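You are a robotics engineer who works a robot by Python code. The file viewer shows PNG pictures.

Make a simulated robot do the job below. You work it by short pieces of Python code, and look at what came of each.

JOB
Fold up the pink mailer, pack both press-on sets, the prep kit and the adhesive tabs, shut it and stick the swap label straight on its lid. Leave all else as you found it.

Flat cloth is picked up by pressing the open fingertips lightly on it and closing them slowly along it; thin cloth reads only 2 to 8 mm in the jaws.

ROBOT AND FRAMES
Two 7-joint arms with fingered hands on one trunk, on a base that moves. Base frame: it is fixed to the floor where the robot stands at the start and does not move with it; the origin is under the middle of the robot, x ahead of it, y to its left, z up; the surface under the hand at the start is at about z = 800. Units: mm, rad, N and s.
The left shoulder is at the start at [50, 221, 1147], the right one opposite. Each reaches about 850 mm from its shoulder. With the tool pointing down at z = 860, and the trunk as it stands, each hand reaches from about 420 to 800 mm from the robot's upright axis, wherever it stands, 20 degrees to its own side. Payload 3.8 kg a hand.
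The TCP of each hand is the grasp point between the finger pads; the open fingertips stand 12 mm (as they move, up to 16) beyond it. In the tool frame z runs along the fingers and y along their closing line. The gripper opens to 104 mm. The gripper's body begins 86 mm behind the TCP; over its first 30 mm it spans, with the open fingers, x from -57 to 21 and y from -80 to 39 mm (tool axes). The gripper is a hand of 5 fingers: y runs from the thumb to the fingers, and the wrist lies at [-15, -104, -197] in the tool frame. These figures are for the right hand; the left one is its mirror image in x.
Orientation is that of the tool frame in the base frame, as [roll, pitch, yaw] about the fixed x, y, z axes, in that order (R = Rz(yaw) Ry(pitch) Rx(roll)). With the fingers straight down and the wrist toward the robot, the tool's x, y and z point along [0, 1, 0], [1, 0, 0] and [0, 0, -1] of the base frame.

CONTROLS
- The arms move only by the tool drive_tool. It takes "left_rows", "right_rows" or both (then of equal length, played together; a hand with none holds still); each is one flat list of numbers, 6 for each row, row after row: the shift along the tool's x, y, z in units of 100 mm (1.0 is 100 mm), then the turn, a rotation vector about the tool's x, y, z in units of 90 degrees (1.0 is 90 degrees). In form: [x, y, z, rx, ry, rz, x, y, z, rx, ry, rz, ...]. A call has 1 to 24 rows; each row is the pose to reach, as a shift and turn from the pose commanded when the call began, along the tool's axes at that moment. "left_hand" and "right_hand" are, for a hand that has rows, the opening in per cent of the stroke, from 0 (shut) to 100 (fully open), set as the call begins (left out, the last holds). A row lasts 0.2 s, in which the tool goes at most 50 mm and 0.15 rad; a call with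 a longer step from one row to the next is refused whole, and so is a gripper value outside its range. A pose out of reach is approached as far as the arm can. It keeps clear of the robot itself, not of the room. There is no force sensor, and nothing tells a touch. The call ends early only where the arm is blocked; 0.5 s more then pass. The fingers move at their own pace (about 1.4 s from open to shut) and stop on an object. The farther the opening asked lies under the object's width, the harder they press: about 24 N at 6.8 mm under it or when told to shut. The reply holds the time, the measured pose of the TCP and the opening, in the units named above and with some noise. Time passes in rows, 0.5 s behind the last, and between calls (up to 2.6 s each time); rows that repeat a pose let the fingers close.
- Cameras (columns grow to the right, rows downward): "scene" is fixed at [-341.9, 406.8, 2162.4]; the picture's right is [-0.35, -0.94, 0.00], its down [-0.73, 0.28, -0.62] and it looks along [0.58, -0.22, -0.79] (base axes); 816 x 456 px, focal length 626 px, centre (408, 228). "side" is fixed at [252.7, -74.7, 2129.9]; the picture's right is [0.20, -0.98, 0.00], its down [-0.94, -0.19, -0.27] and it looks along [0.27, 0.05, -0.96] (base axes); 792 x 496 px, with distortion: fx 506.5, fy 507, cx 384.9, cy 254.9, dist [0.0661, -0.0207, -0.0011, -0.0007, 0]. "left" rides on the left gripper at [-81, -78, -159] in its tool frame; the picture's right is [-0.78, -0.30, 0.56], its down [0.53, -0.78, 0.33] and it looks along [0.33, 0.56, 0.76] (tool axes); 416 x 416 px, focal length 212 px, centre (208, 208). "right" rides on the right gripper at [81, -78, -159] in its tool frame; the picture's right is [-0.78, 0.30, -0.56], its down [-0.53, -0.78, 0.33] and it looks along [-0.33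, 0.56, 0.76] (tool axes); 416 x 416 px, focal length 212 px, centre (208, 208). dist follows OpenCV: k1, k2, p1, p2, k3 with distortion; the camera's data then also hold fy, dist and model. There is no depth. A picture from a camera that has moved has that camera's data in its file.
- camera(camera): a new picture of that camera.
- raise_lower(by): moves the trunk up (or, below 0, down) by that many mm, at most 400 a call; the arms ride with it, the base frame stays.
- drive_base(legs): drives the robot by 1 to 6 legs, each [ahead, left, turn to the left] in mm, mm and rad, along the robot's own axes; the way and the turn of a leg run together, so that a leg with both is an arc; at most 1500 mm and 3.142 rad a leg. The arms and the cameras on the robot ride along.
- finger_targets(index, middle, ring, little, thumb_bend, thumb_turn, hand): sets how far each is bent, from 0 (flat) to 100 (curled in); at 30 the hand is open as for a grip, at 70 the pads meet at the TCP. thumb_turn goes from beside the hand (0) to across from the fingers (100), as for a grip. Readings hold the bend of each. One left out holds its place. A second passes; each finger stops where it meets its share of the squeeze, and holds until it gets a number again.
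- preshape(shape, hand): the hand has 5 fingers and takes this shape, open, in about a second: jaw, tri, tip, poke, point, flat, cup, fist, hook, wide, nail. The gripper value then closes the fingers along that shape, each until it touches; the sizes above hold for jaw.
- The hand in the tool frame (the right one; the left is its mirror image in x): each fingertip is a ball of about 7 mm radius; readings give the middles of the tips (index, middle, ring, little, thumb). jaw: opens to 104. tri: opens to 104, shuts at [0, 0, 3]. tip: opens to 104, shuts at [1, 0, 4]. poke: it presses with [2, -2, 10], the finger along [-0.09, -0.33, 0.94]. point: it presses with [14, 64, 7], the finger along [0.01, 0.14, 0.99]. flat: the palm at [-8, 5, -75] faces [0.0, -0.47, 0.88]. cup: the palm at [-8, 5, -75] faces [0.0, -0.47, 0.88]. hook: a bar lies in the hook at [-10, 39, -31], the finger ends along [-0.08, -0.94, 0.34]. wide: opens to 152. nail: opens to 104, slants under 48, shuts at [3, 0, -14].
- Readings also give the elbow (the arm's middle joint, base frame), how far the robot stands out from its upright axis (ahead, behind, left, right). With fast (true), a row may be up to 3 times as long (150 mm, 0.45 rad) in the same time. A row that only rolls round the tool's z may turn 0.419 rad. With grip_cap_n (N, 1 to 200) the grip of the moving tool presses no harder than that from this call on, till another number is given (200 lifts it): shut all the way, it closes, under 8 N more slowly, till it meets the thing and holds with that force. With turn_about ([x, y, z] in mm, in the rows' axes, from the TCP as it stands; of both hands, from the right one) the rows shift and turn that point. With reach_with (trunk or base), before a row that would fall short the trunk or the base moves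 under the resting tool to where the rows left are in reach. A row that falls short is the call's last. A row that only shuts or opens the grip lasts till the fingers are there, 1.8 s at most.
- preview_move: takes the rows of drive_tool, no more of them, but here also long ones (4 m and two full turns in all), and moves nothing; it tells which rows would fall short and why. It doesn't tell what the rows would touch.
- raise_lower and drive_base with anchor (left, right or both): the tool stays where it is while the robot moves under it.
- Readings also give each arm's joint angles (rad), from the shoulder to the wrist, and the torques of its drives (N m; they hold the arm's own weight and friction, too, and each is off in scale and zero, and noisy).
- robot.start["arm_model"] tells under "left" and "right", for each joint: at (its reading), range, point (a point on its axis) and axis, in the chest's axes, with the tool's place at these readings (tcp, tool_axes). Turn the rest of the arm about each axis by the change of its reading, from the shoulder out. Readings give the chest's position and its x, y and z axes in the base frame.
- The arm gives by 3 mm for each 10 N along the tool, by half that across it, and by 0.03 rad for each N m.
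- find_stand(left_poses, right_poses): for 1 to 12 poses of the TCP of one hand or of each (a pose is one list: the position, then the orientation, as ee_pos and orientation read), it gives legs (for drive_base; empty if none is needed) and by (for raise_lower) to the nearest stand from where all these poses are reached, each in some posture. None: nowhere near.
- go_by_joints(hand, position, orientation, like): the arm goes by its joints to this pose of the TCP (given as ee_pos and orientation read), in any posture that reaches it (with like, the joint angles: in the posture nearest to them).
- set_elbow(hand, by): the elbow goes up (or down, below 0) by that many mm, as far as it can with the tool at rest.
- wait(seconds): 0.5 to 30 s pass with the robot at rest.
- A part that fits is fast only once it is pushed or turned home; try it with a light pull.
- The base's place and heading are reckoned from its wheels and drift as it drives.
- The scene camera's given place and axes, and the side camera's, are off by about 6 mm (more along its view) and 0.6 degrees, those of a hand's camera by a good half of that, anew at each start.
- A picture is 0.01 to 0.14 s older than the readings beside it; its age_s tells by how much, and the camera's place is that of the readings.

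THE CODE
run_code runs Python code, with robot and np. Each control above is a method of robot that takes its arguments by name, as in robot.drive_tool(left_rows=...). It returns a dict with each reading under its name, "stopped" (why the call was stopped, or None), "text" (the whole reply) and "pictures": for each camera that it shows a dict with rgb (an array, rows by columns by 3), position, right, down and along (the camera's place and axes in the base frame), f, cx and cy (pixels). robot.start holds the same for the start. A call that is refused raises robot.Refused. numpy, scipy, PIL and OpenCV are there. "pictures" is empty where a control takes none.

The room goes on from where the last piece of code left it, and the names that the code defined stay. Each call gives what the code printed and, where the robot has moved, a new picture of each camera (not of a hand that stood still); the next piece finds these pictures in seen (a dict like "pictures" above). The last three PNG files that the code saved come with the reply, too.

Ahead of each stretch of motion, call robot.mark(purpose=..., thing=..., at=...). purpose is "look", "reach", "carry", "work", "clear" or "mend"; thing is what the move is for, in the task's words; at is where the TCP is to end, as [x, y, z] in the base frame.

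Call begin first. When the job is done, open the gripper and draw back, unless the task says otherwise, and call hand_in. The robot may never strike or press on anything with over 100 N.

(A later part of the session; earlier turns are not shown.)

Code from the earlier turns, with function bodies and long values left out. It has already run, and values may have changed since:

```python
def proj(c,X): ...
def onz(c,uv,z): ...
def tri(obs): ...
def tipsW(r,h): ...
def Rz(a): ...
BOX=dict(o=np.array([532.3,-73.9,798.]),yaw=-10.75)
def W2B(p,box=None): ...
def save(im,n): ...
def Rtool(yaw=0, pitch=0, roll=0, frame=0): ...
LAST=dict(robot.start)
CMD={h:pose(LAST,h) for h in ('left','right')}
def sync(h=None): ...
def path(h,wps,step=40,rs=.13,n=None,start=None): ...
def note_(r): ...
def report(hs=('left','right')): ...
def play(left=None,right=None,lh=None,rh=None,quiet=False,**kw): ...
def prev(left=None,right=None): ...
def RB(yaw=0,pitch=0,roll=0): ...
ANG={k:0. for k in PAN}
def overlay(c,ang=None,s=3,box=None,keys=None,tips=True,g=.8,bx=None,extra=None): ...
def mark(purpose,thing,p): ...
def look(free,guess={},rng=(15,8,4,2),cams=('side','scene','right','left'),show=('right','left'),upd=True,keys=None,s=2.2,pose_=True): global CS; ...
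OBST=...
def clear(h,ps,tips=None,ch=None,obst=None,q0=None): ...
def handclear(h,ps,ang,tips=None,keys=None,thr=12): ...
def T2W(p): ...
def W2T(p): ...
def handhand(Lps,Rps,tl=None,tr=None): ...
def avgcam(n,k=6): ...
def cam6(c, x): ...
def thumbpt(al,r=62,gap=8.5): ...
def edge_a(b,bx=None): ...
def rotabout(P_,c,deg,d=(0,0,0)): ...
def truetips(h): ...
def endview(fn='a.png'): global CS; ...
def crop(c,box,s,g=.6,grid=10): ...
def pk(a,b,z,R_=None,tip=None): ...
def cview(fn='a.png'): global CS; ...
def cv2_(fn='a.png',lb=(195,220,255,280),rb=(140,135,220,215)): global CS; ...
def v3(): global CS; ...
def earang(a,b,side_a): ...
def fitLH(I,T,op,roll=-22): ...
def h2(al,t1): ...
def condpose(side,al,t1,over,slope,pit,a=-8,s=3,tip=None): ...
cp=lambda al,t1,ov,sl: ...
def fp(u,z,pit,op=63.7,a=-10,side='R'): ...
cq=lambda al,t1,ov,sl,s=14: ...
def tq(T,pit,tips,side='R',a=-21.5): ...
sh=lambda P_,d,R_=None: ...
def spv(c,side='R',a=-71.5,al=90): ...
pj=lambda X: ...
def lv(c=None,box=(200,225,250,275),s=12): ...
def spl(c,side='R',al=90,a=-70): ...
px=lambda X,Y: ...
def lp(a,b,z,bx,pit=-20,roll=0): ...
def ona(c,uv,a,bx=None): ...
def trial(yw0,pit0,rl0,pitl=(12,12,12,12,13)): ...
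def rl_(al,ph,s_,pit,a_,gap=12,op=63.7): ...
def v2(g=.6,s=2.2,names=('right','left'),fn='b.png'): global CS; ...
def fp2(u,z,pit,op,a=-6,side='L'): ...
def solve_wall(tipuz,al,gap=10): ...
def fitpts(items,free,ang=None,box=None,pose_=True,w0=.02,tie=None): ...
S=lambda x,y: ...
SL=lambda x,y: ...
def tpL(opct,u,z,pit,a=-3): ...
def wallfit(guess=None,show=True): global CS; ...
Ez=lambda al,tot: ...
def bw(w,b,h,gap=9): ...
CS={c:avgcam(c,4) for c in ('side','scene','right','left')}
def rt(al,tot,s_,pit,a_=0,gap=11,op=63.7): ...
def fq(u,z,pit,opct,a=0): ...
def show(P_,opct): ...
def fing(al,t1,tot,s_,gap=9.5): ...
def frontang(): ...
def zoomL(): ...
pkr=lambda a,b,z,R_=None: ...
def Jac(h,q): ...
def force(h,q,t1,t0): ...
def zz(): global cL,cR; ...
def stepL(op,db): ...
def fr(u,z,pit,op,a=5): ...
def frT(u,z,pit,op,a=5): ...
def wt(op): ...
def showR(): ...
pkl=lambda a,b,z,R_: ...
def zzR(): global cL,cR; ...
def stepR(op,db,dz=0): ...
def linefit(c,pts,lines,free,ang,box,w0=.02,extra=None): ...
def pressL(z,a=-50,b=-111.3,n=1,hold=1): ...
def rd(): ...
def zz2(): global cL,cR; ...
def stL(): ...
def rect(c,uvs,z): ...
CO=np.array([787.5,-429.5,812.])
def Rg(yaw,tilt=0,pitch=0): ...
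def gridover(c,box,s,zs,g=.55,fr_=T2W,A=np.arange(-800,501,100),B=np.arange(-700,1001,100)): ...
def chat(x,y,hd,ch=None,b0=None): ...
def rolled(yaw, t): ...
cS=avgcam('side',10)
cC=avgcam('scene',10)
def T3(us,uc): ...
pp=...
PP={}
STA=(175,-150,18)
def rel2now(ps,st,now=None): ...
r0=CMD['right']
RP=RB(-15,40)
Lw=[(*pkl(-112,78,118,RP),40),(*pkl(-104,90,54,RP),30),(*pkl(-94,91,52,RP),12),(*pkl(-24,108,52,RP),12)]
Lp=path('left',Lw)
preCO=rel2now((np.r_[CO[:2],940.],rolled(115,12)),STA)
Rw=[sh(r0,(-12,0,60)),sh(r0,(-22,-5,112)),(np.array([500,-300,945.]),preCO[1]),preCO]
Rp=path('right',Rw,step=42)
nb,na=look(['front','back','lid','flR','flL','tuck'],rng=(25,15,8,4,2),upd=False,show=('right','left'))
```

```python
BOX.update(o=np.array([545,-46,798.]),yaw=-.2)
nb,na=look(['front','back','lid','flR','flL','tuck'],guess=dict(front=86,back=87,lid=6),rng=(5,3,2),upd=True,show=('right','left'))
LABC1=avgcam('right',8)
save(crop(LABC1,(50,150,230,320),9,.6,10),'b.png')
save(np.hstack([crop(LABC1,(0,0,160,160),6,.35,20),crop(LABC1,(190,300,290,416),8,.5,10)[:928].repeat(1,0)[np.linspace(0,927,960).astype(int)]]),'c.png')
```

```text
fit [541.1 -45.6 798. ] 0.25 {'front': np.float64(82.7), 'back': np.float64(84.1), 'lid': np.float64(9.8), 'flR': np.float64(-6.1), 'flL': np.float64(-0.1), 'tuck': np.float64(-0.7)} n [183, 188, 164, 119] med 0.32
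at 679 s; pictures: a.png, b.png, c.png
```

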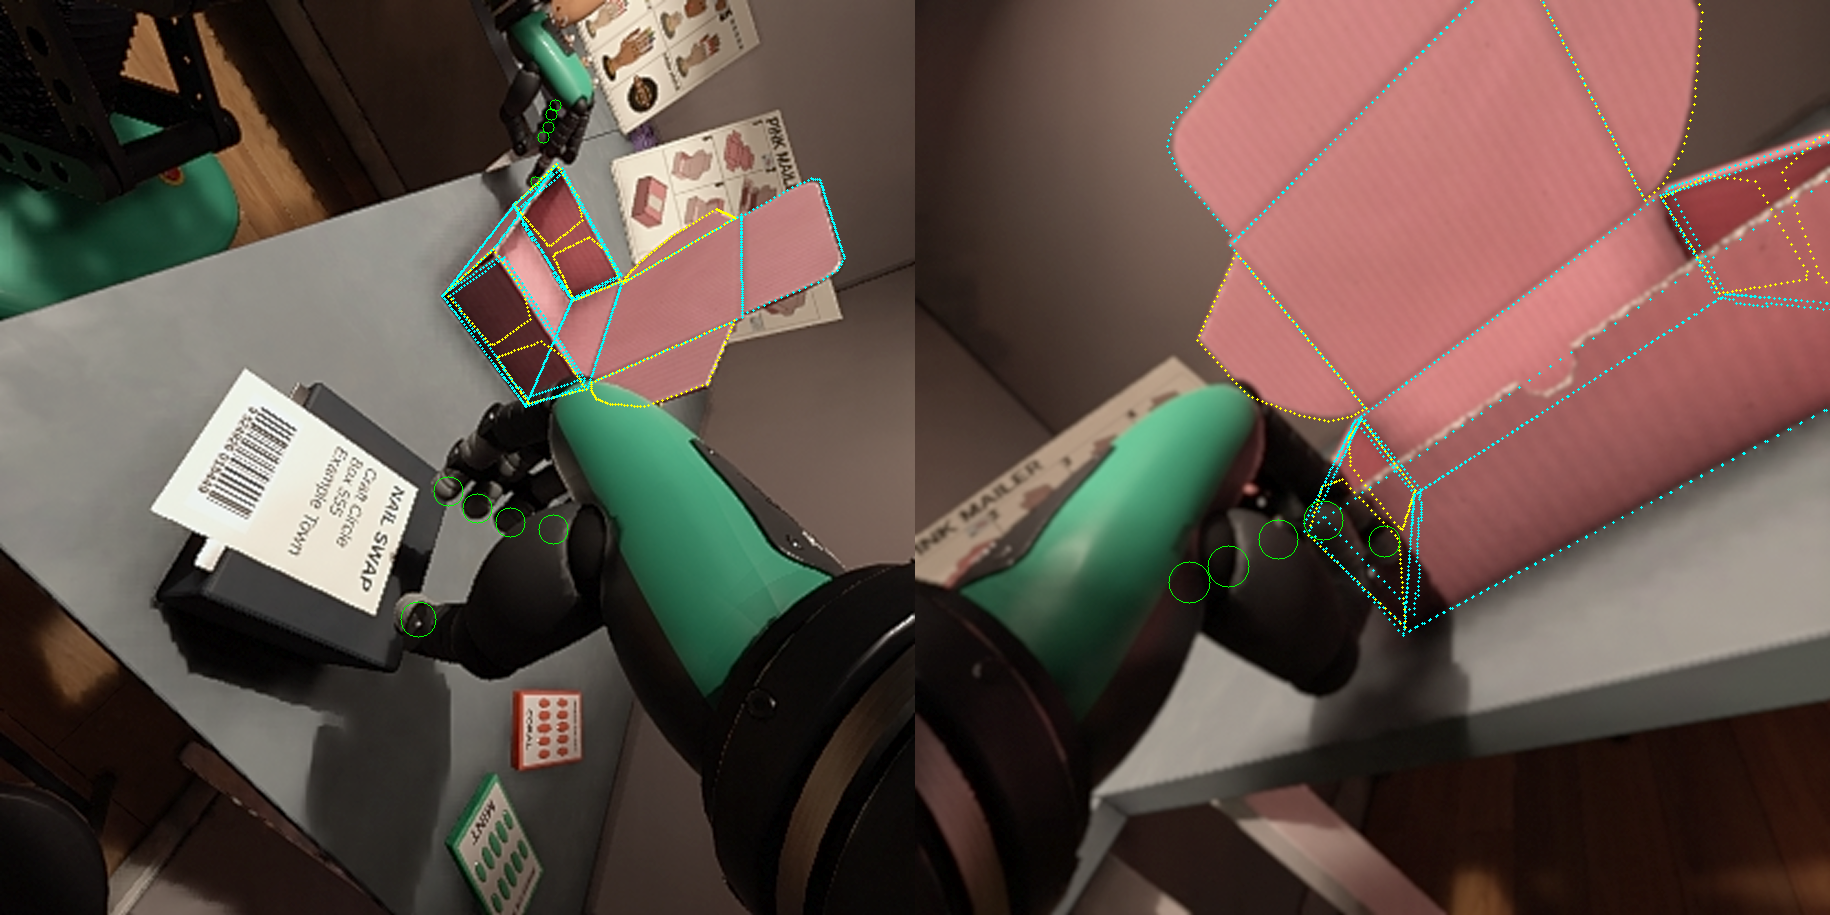

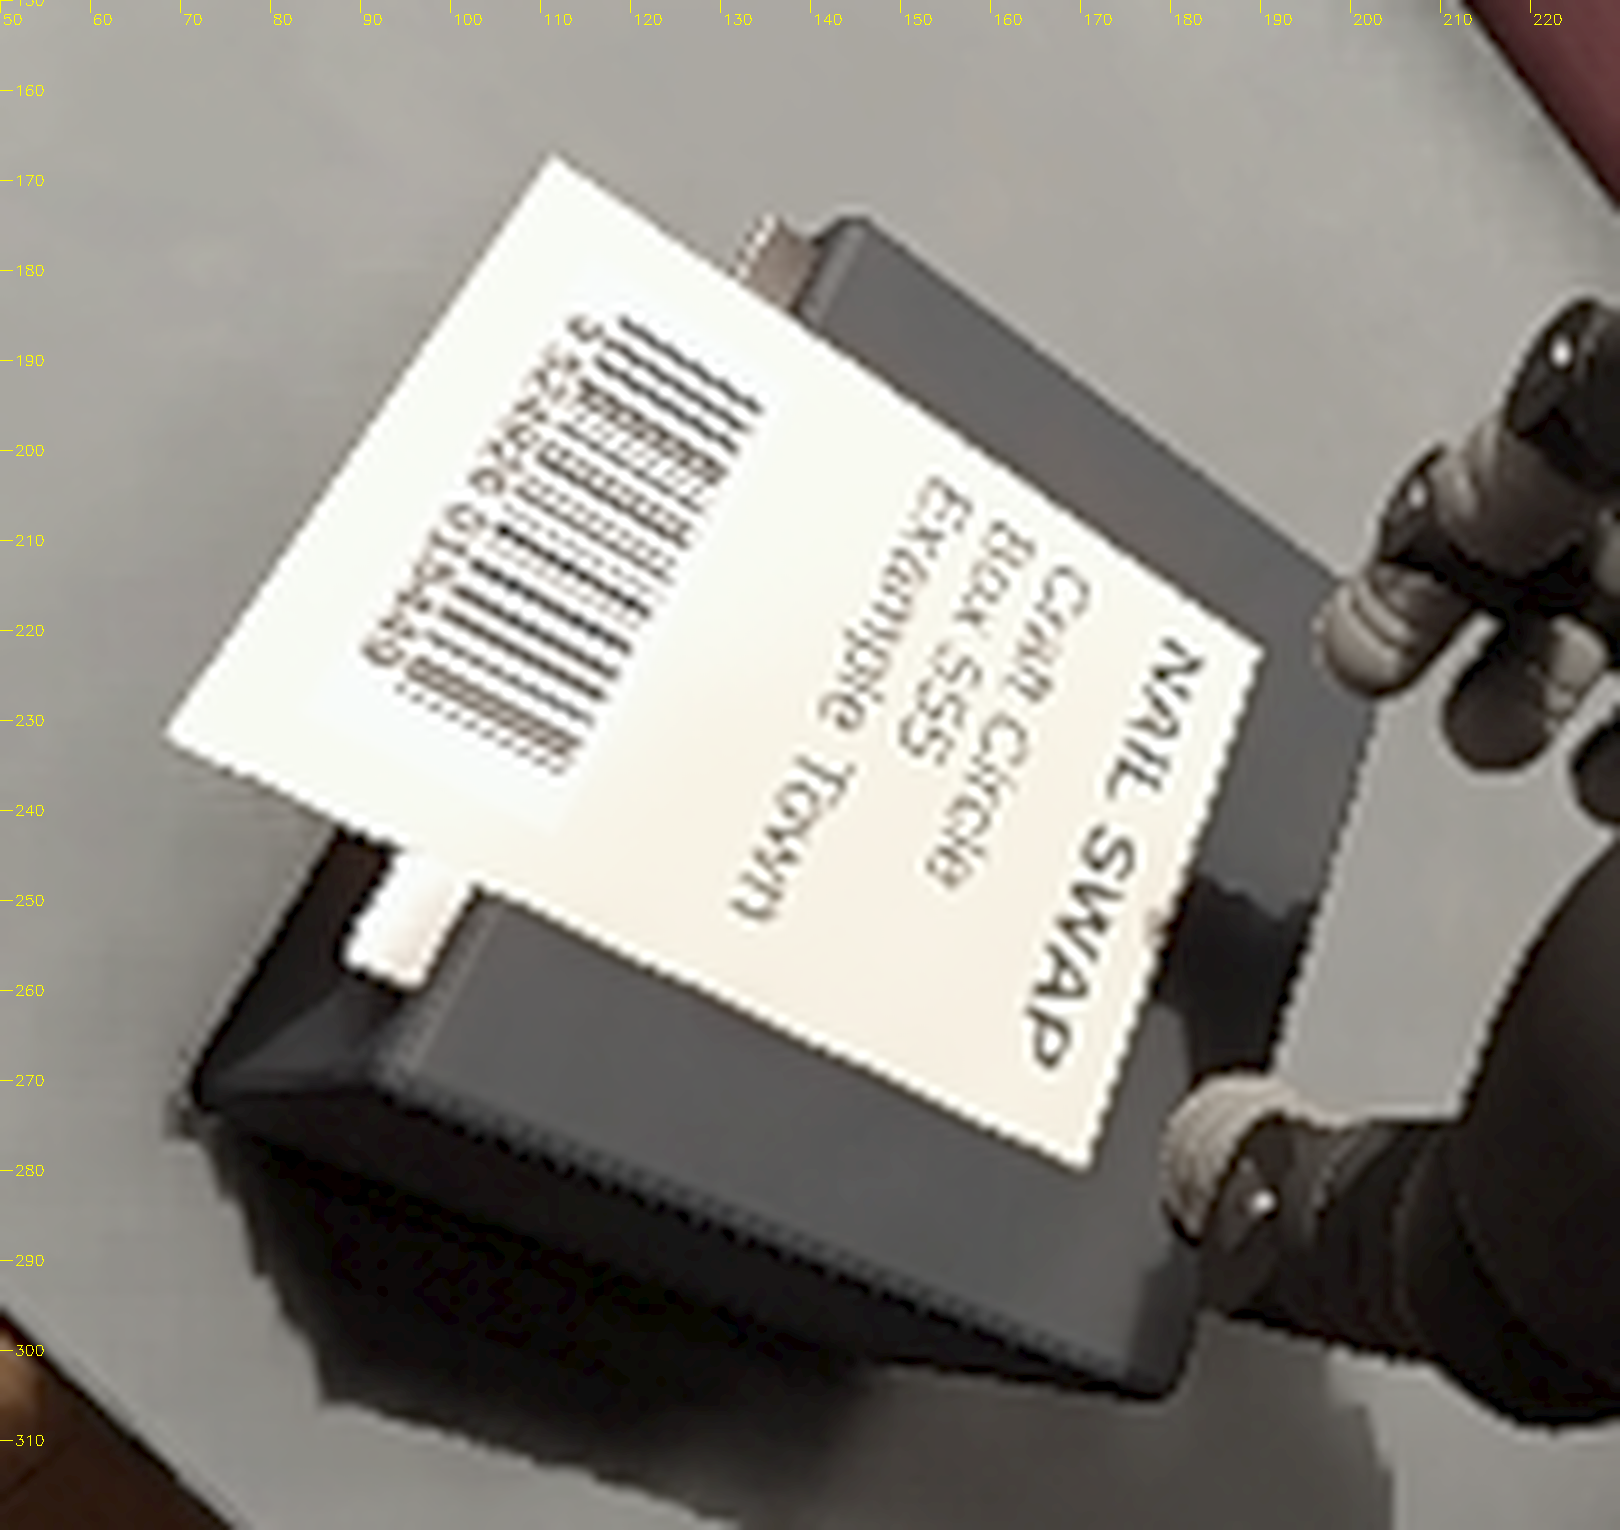

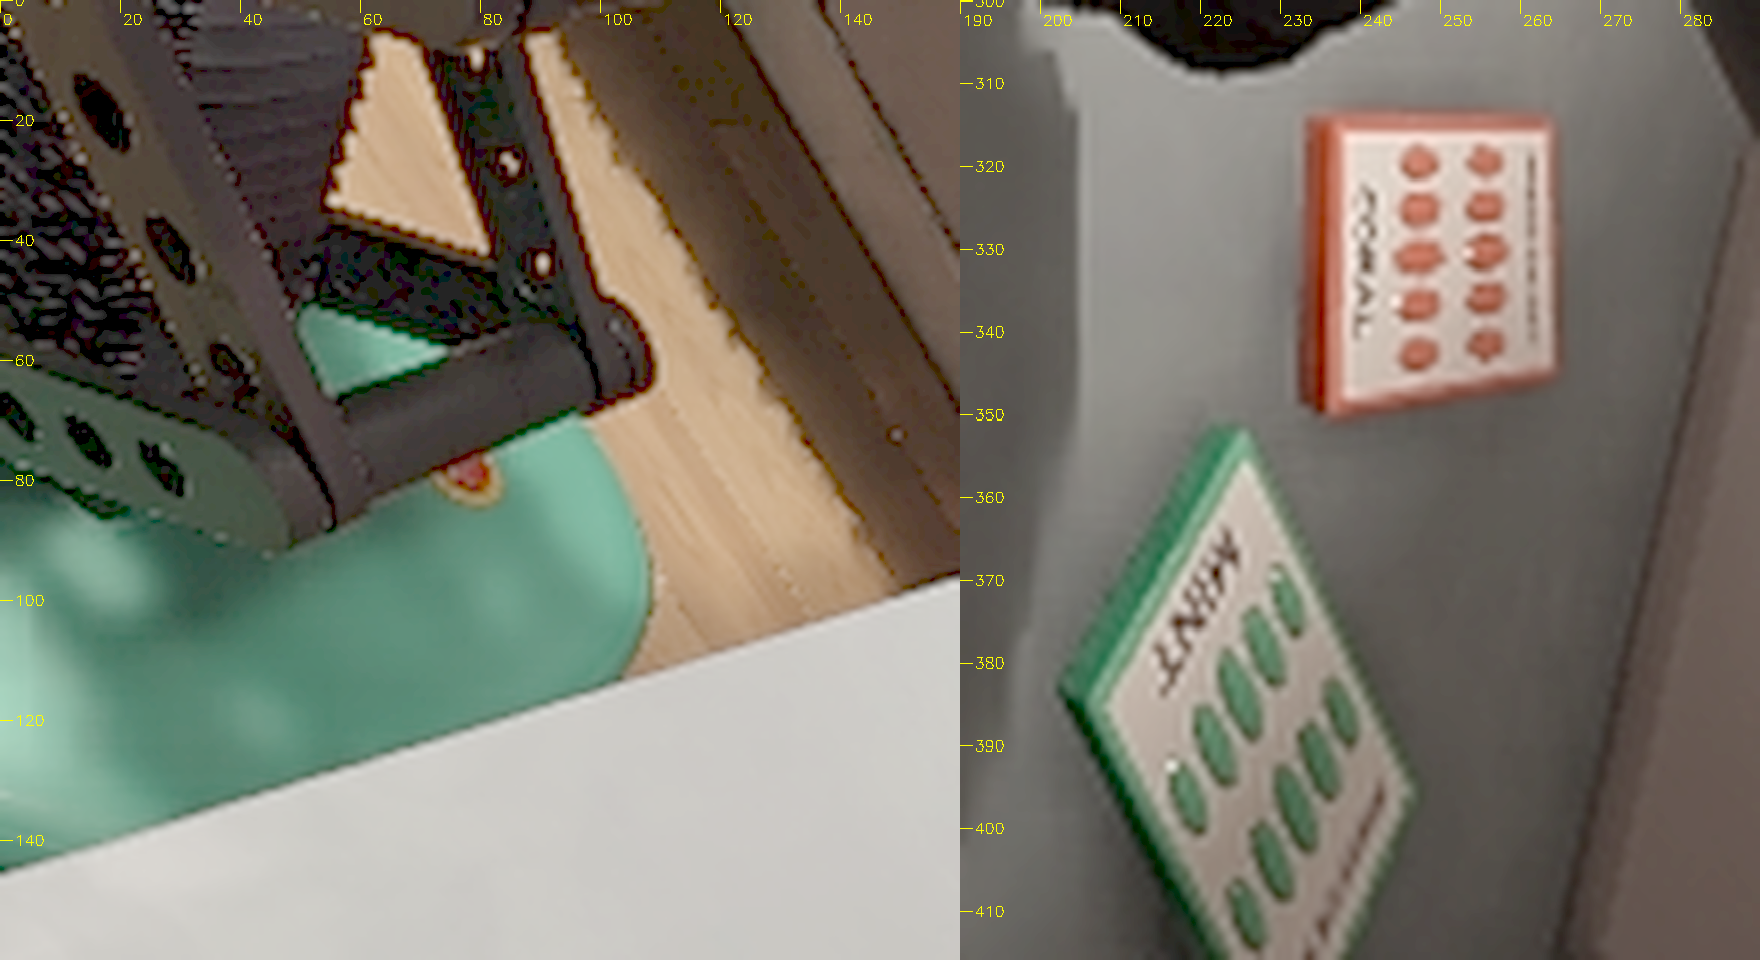

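```python
def arcleg(st,now=None):
    now=np.array(LAST['robot x, y, heading'] if now is None else now,float); d=Rz(-np.degrees(now[2]))@np.array([st[0]-now[0],st[1]-now[1],0]); th=np.radians(st[2])-now[2]
    v=Rz(-np.degrees(th/2))@d/np.sinc(th/2/np.pi); return [float(v[0]),float(v[1]),float(th)]
def drive(legs,**kw):
    b0=np.array(LAST['robot x, y, heading'],float); r=note_(robot.drive_base(legs=legs,**kw)); print('stopped',r['stopped'],'base',LAST['robot x, y, heading'],np.degrees(LAST['robot x, y, heading'][2]).round(1),LAST['chest position'],LAST['stands out'])
    for h in('left','right'): sync(h)
    return r
l0=CMD['left']; park=(np.array([330,320,1020.]),Rtool(15,30))
Lp=path('left',[(l0[0]+[-25,5,12],l0[1],30),(np.array([385,130,930.]),Rtool(5,36)),park],step=48)
o=clear('left',Lp); t=prev(Lp,None)
mark('clear','pink mailer',park); play(left=Lp)
print(arcleg(STA))
mark('reach','coral press-on set',np.r_[CO[:2],940.])
r=drive([arcleg(STA)]); report()
```

```text
left n 8 ikerr 397.2 q [ 1.26  2.55 -1.31  2.49  0.24 -0.56  1.71] elbow [-150.  408. 1254.] min elbow z 992 {}
left hand would fall short: row 3, 4, 5, 6, 7, 8 (row 3: joint 4 at its end (1 is at the shoulder); short by 40.0 mm and 0.035 rad; the last pose is in reach with the trunk moved by 200.0 mm; with reach_with the robot looks for a place from which the rows are in reach)
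['left hand out of reach, approached as far as the arm can: row 3 (row 3: joint 4 at its end (1 is at the shoulder); short by 36.0 mm and 0.035 rad)', "left joints allow a turn about the tool's z of: [0.0, -1.396]"]
left box [-134.8  136.7   98.2] err(box ax) [  74.7 -229.8 -123.8] rot [  1.3  -7.8 -13.1] open 0.0 q [ 1.01  0.88 -1.66  2.51 -0.51 -1.68  1.6 ] tq [7.32, 2.22, 2.76, 5.06, -1.17, -0.35, 0.3]
   tips box [[-132.5, 134.4, 95.4], [-167.2, 145.3, 133.0], [-175.6, 160.5, 137.6], [-179.4, 173.4, 141.5], [-162.8, 130.0, 128.4]] bend [71.0, 93.0, 95.0, 96.0, 100.0, 100.0]
[150.7749981023982, -174.81889249076627, 0.3121592653589793]
stopped None base [175.3, -149.3, 0.324] 18.6 [185.3, -144.6, 1153.3] [540.0, 360.0, 479.0, 620.0]
left box [-11.5 114.3 100.2] err(box ax) [0. 0. 0.] rot [0. 0. 0.] open 0.0 q [ 1.01  0.88 -1.66  2.51 -0.51 -1.68  1.6 ] tq [8.33, 2.63, 3.04, 5.46, -1.12, -0.29, 0.28]
   tips box [[-8.6, 112.8, 97.4], [-44.8, 111.9, 135.1], [-57.7, 123.7, 139.7], [-65.4, 134.6, 143.7], [-35.7, 98.9, 130.5]] bend [71.0, 93.0, 95.0, 96.0, 100.0, 100.0]
right box [ 248.7 -378.5  143.1] err(box ax) [0. 0. 0.] rot [0. 0. 0.] open 43.1 q [ 0.91  1.03 -0.27  1.15  1.67 -1.87 -1.78] tq [11.19, 8.97, 6.94, 3.25, 0.86, 0.0, -0.09]
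   tips box [[232.2, -355.7, 137.6], [246.8, -347.8, 140.8], [259.9, -341.0, 148.8], [270.8, -334.0, 163.5], [261.5, -404.4, 140.4]] bend [54.0, 54.0, 54.0, 54.0, 54.0, 100.0]
at 683 s; pictures: scene, right, left, side
```

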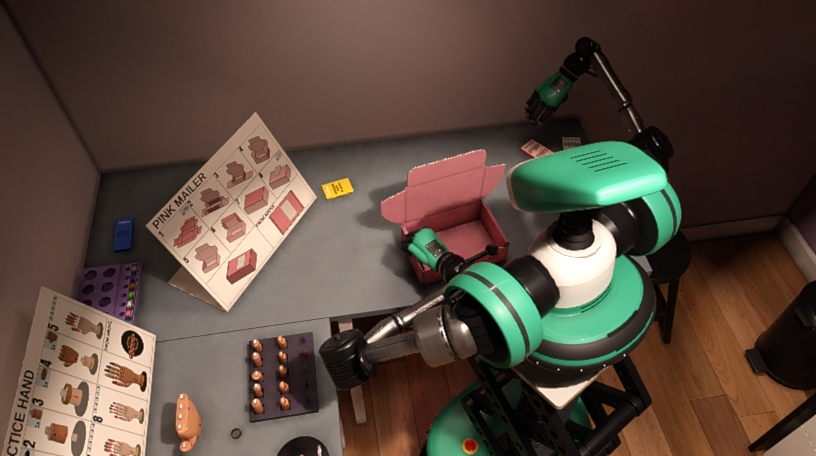

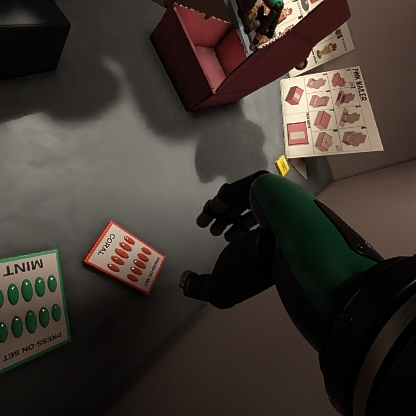

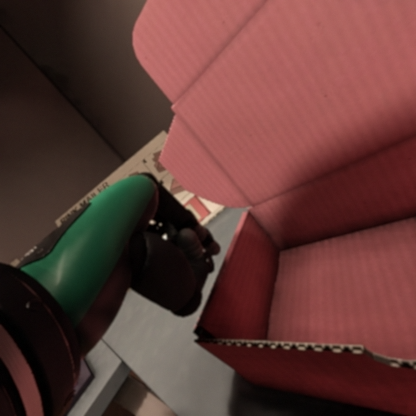

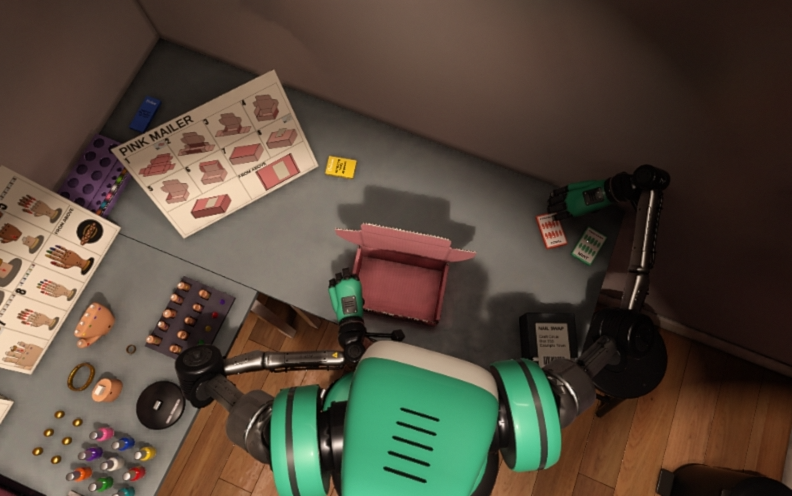

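```python
_play=play
def play(left=None,right=None,lh=None,rh=None,quiet=False,**kw):
    r=_play(left=left,right=right,lh=lh,rh=rh,quiet=quiet,**kw)
    if 'out of reach' in r['text']:
        for h,v in(('left',left),('right',right)):
            if v: sync(h)
        raise RuntimeError('fell short')
    return r
def ok(left=None,right=None):
    t=prev(left,right); assert 'every row is in reach' in t
cR=avgcam('right',6)
save(crop(cR,(0,200,200,390),9,.55,10),'b.png')
BOXT=dict(BOX)
nb,na=look(['front','back','lid'],rng=(8,4,2),cams=('right','left'),upd=False)
nb2,na2=look(['front','back','lid'],rng=(4,2),cams=('side','scene'),upd=False,show=None)
```

```text
fit [547.  -40.5 798. ] 0.85 {'front': np.float64(81.9), 'back': np.float64(84.7), 'lid': np.float64(9.5)} n [81, 64] med 0.41
fit [539.5 -46.2 798. ] 0.09 {'front': np.float64(84.1), 'back': np.float64(82.8), 'lid': np.float64(11.1)} n [168, 173] med 0.31
at 683 s; pictures: b.png, a.png
```

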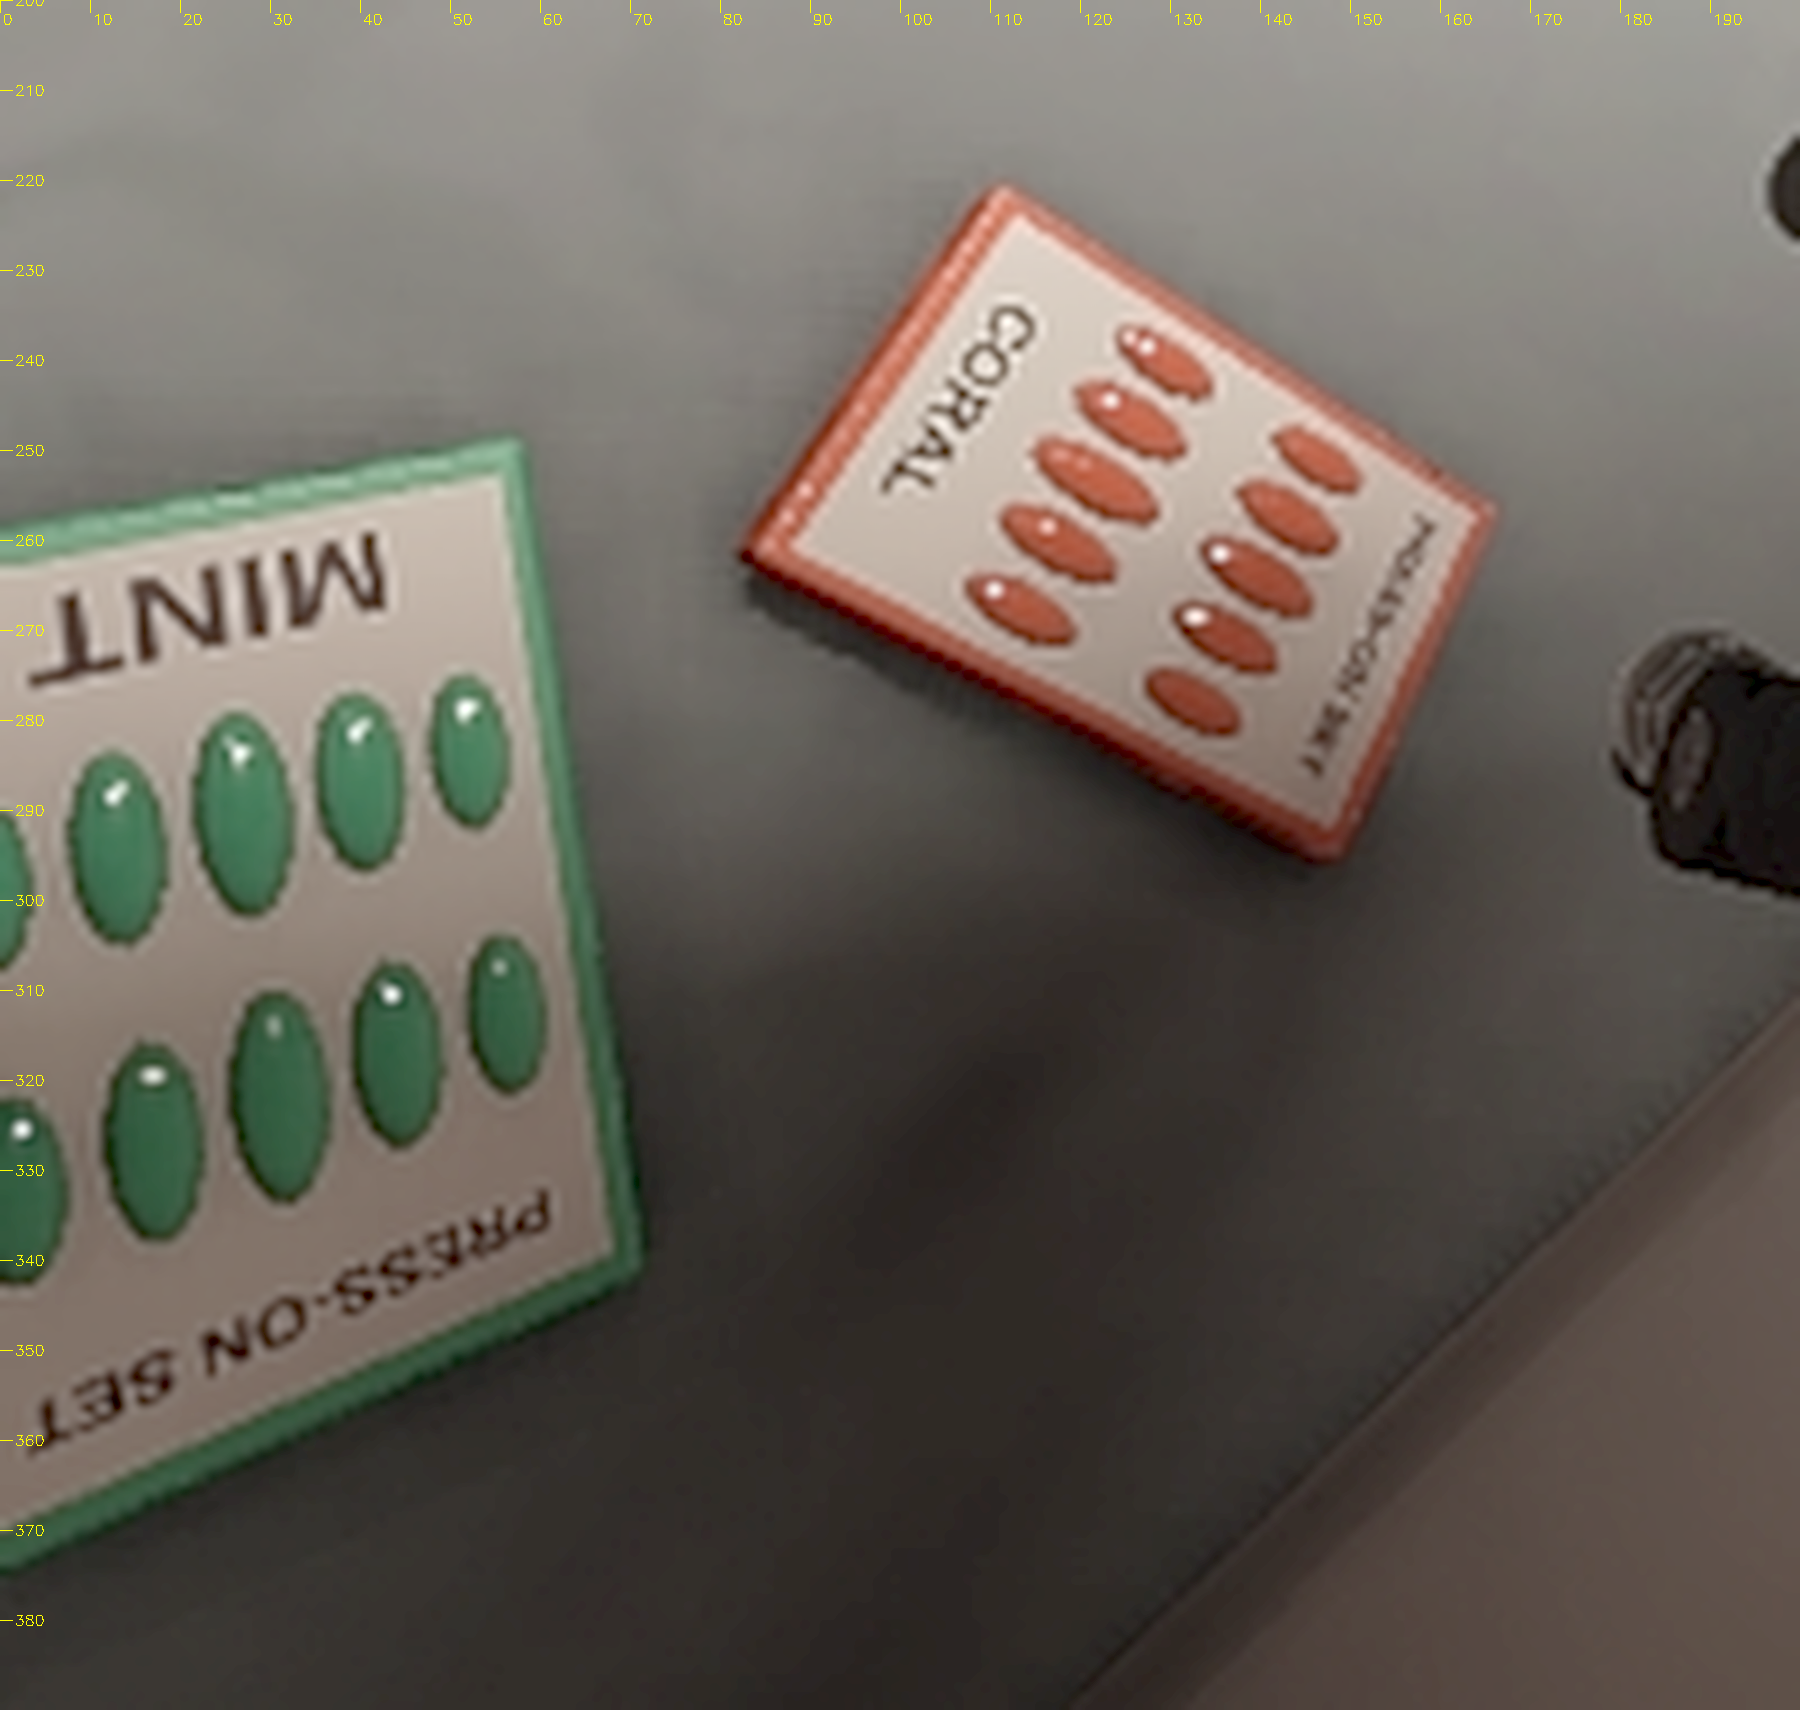

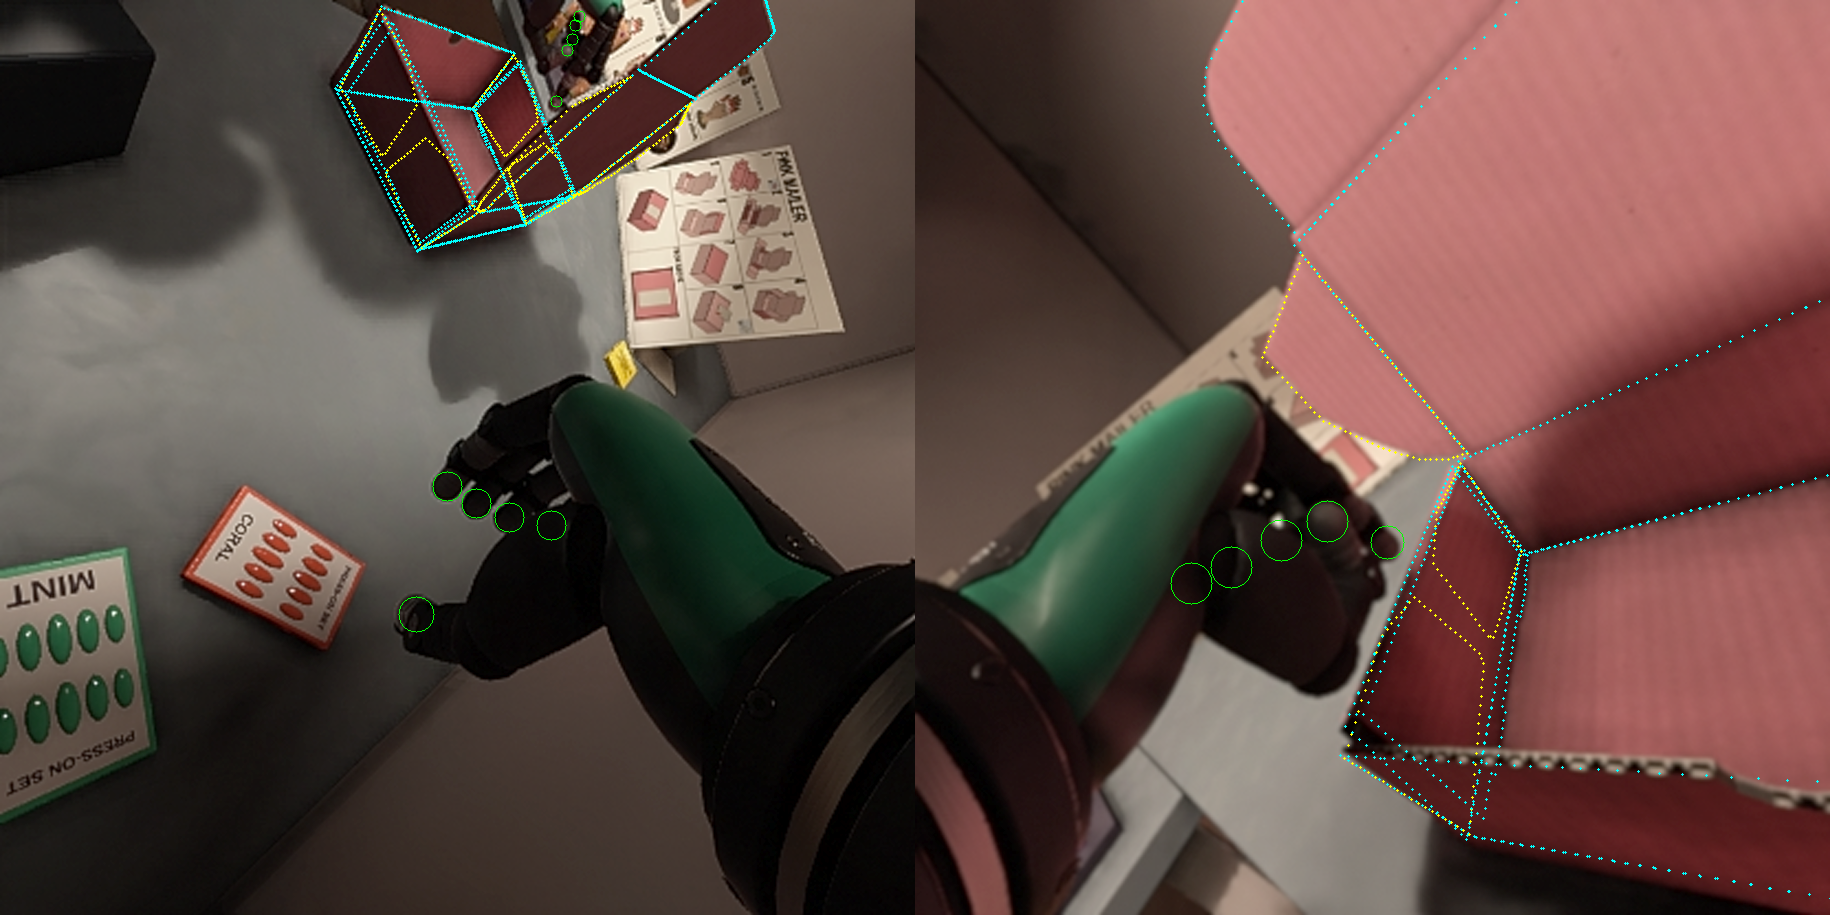

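```python
BOX.update(nb); ANG.update(na)
for z in (807,810,813):
    co=rect(cR,[(166.3,256.8),(148.8,293.6),(84.8,260.3),(111.5,220.3)],z)
print([np.ravel(onz(cR,np.array(u,float),810)).round(1) for u in [(57.8,248.5),(71.8,341.5),(0,258.3),(0,375)]])
# thickness from the earlier oblique picture
for top,bot in (((236.2,313.7),(233,314.2)),((236,351),(232.3,349.3)),((206.3,386),(202.2,383))):
    B_=np.ravel(onz(LABC1,np.array(bot,float),798.5)); zs=np.arange(800,820,.25); e=[np.linalg.norm(proj(LABC1,np.r_[B_[:2],z][None])[0]-top) for z in zs]; print(zs[np.argmin(e)],round(min(e),2))
print(LAST['right_fingertips'])
```

```text
[ 790.9 -425.3  807. ] long 94.6 25.1 short 55.9 115.0
[ 790.2 -426.6  810. ] long 93.6 25.1 short 55.2 115.0
[ 789.5 -427.8  813. ] long 92.5 25.1 short 54.6 115.0
[array([ 734.1, -485.7,  810. ]), array([ 821.9, -521.8,  810. ]), array([ 716.8, -525.7,  810. ]), array([ 801.9, -569.9,  810. ])]
805.75 0.98
807.25 0.58
808.25 0.88
[[6.2, 27.7, 4.3], [-10.7, 28.5, 4.6], [-26.8, 29.1, -0.1], [-42.4, 30.7, -11.8], [0.2, -28.9, 2.7]]
at 683 s; pictures: none, as the robot has not moved
```

```python
def gpose(c,yaw,z,h='right',xo=-4,tilt=0):
    R=rolled(yaw,tilt); return (np.r_[c[:2],z]-R@np.array([xo if h=='right' else -xo,0,0]),R)
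CO=np.array([790.5,-426,0.]); MI=np.array([767.4,-529.4,0])
G=gpose(CO,115.1,813.5)
Rp=path('right',[(G[0]+[0,0,45],G[1],40),(G[0]+[0,0,10],G[1],20),(G[0],G[1],10)])
l0=CMD['left']; park=(np.array([500,310,985.]),Rtool(35,28))
Lp=path('left',[(l0[0]+[0,45,22],l0[1],45),park],step=48)
o=clear('left',Lp); o=clear('right',Rp); ok(Lp,Rp)
mark('reach','coral press-on set',G); play(left=Lp,right=Rp,rh=52)
print((tipsW(LAST,'right')-[0,0,798]).round(1))
cR=avgcam('right',4); save(crop(cR,(110,150,290,330),8,.5,10),'b.png')
```

```text
left n 6 ikerr 82.0 q [ 1.3   1.74 -1.34  2.49  0.31 -1.1   1.52] elbow [  42.  350. 1162.] min elbow z 1044 {}
right n 5 ikerr 0.0 q [ 0.95  0.87 -0.45  0.8   1.5  -1.83 -1.94] elbow [ 517. -491. 1030.] min elbow z 1030 {('table', 'hand'): (3, 4, 23)}
left hand would fall short: row 1, 2, 3, 4, 5, 6 (row 1: joint 4 at its end (1 is at the shoulder); short by 41.0 mm and 0.0 rad; the last pose is in reach with the trunk moved by 50.0 mm; with reach_with the robot looks for a place from which the rows are in reach)
Traceback (most recent call last):
  File "code447", line 8, in <module>
    o=clear('left',Lp); o=clear('right',Rp); ok(Lp,Rp)
                                             ~~^^^^^^^
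  File "code445", line 10, in ok
    t=prev(left,right); assert 'every row is in reach' in t
                               ^^^^^^^^^^^^^^^^^^^^^^^^^^^^
AssertionError
at 683 s; pictures: scene, side
```

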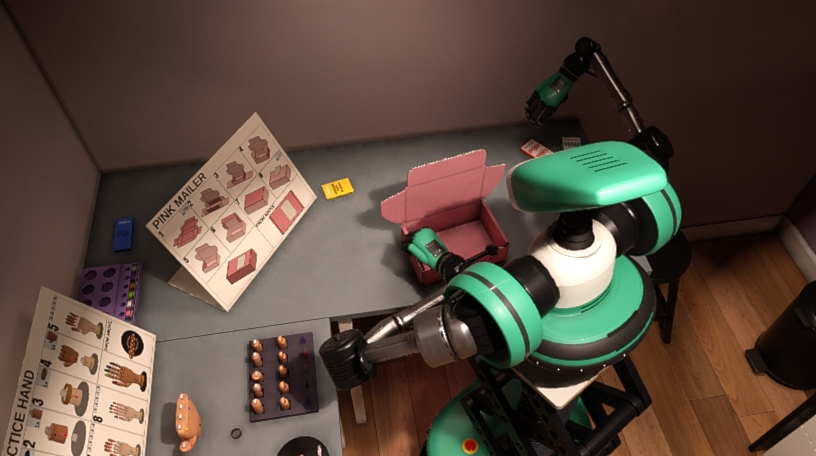

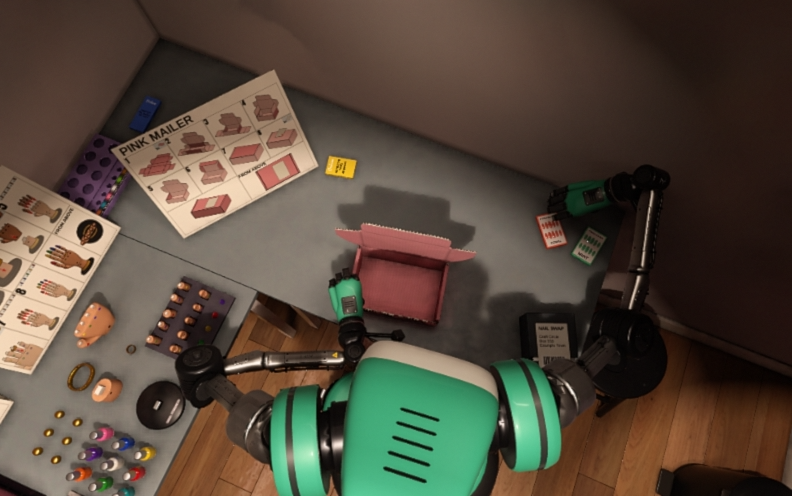

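```python
def TW(a,b,z): p=T2W(np.array([a,b,0.])); p[2]=z; return p
def quaddist(C,o,e1,e2):
    l1,l2=np.linalg.norm(e1),np.linalg.norm(e2); u1,u2=e1/l1,e2/l2; d=C-o
    s=np.clip(d@u1,0,l1); t=np.clip(d@u2,0,l2); return np.linalg.norm(d-s[:,None]*u1-t[:,None]*u2,axis=1)
QUADS={'card':(PP['footL'],PP['footR']-PP['footL'],PP['ridgeL']-PP['footL']),'pcard':(TW(-122,791,803),TW(-545,791,803)-TW(-122,791,803),TW(-122,942,1065)-TW(-122,791,803)),
 'wallL':(TW(-900,990,700),TW(460,990,700)-TW(-900,990,700),np.array([0,0,1500.])),'wallB':(TW(458,-900,700),TW(458,1000,700)-TW(458,-900,700),np.array([0,0,1500.]))}
OB2={k:v for k,v in OBST.items() if k not in('card','sidetable','table')}; OB2['tray']=(TW(-4,915,813),-10.75,np.array([108,80,17.]))
KIT=np.mean([PP[k] for k in('kit FL','kit FR','kit NL','kit NR')],0); e=(PP['kit FL']-PP['kit NL'])+(PP['kit FR']-PP['kit NR']); KY=np.degrees(np.arctan2(e[1],e[0])); print(KIT,KY)
# legs: floor points seen in the fixed cameras
for c,uv in ((cC,(360.5,423)),(cS,(318,328)),(cS,(297,335))): print(W2T(np.ravel(onz(c,np.array(uv,float),0))).round(0))
cS2=avgcam('side',6); cC2=avgcam('scene',6)
save(np.hstack([crop(cS2,(230,270,350,380),8,.4,10),crop(cC2,(310,310,420,456),6,.4,10)[np.linspace(0,875,880).astype(int)]]),'a.png')
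save(crop(cC2,(410,200,700,456),6,.45,20),'b.png')
```

```text
[906.26835193 771.63456569 809.98512063] -8.492382712581705
[-112.  343. -798.]
[-107.  323. -798.]
[-167.  392. -798.]
at 683 s; pictures: a.png, b.png
```

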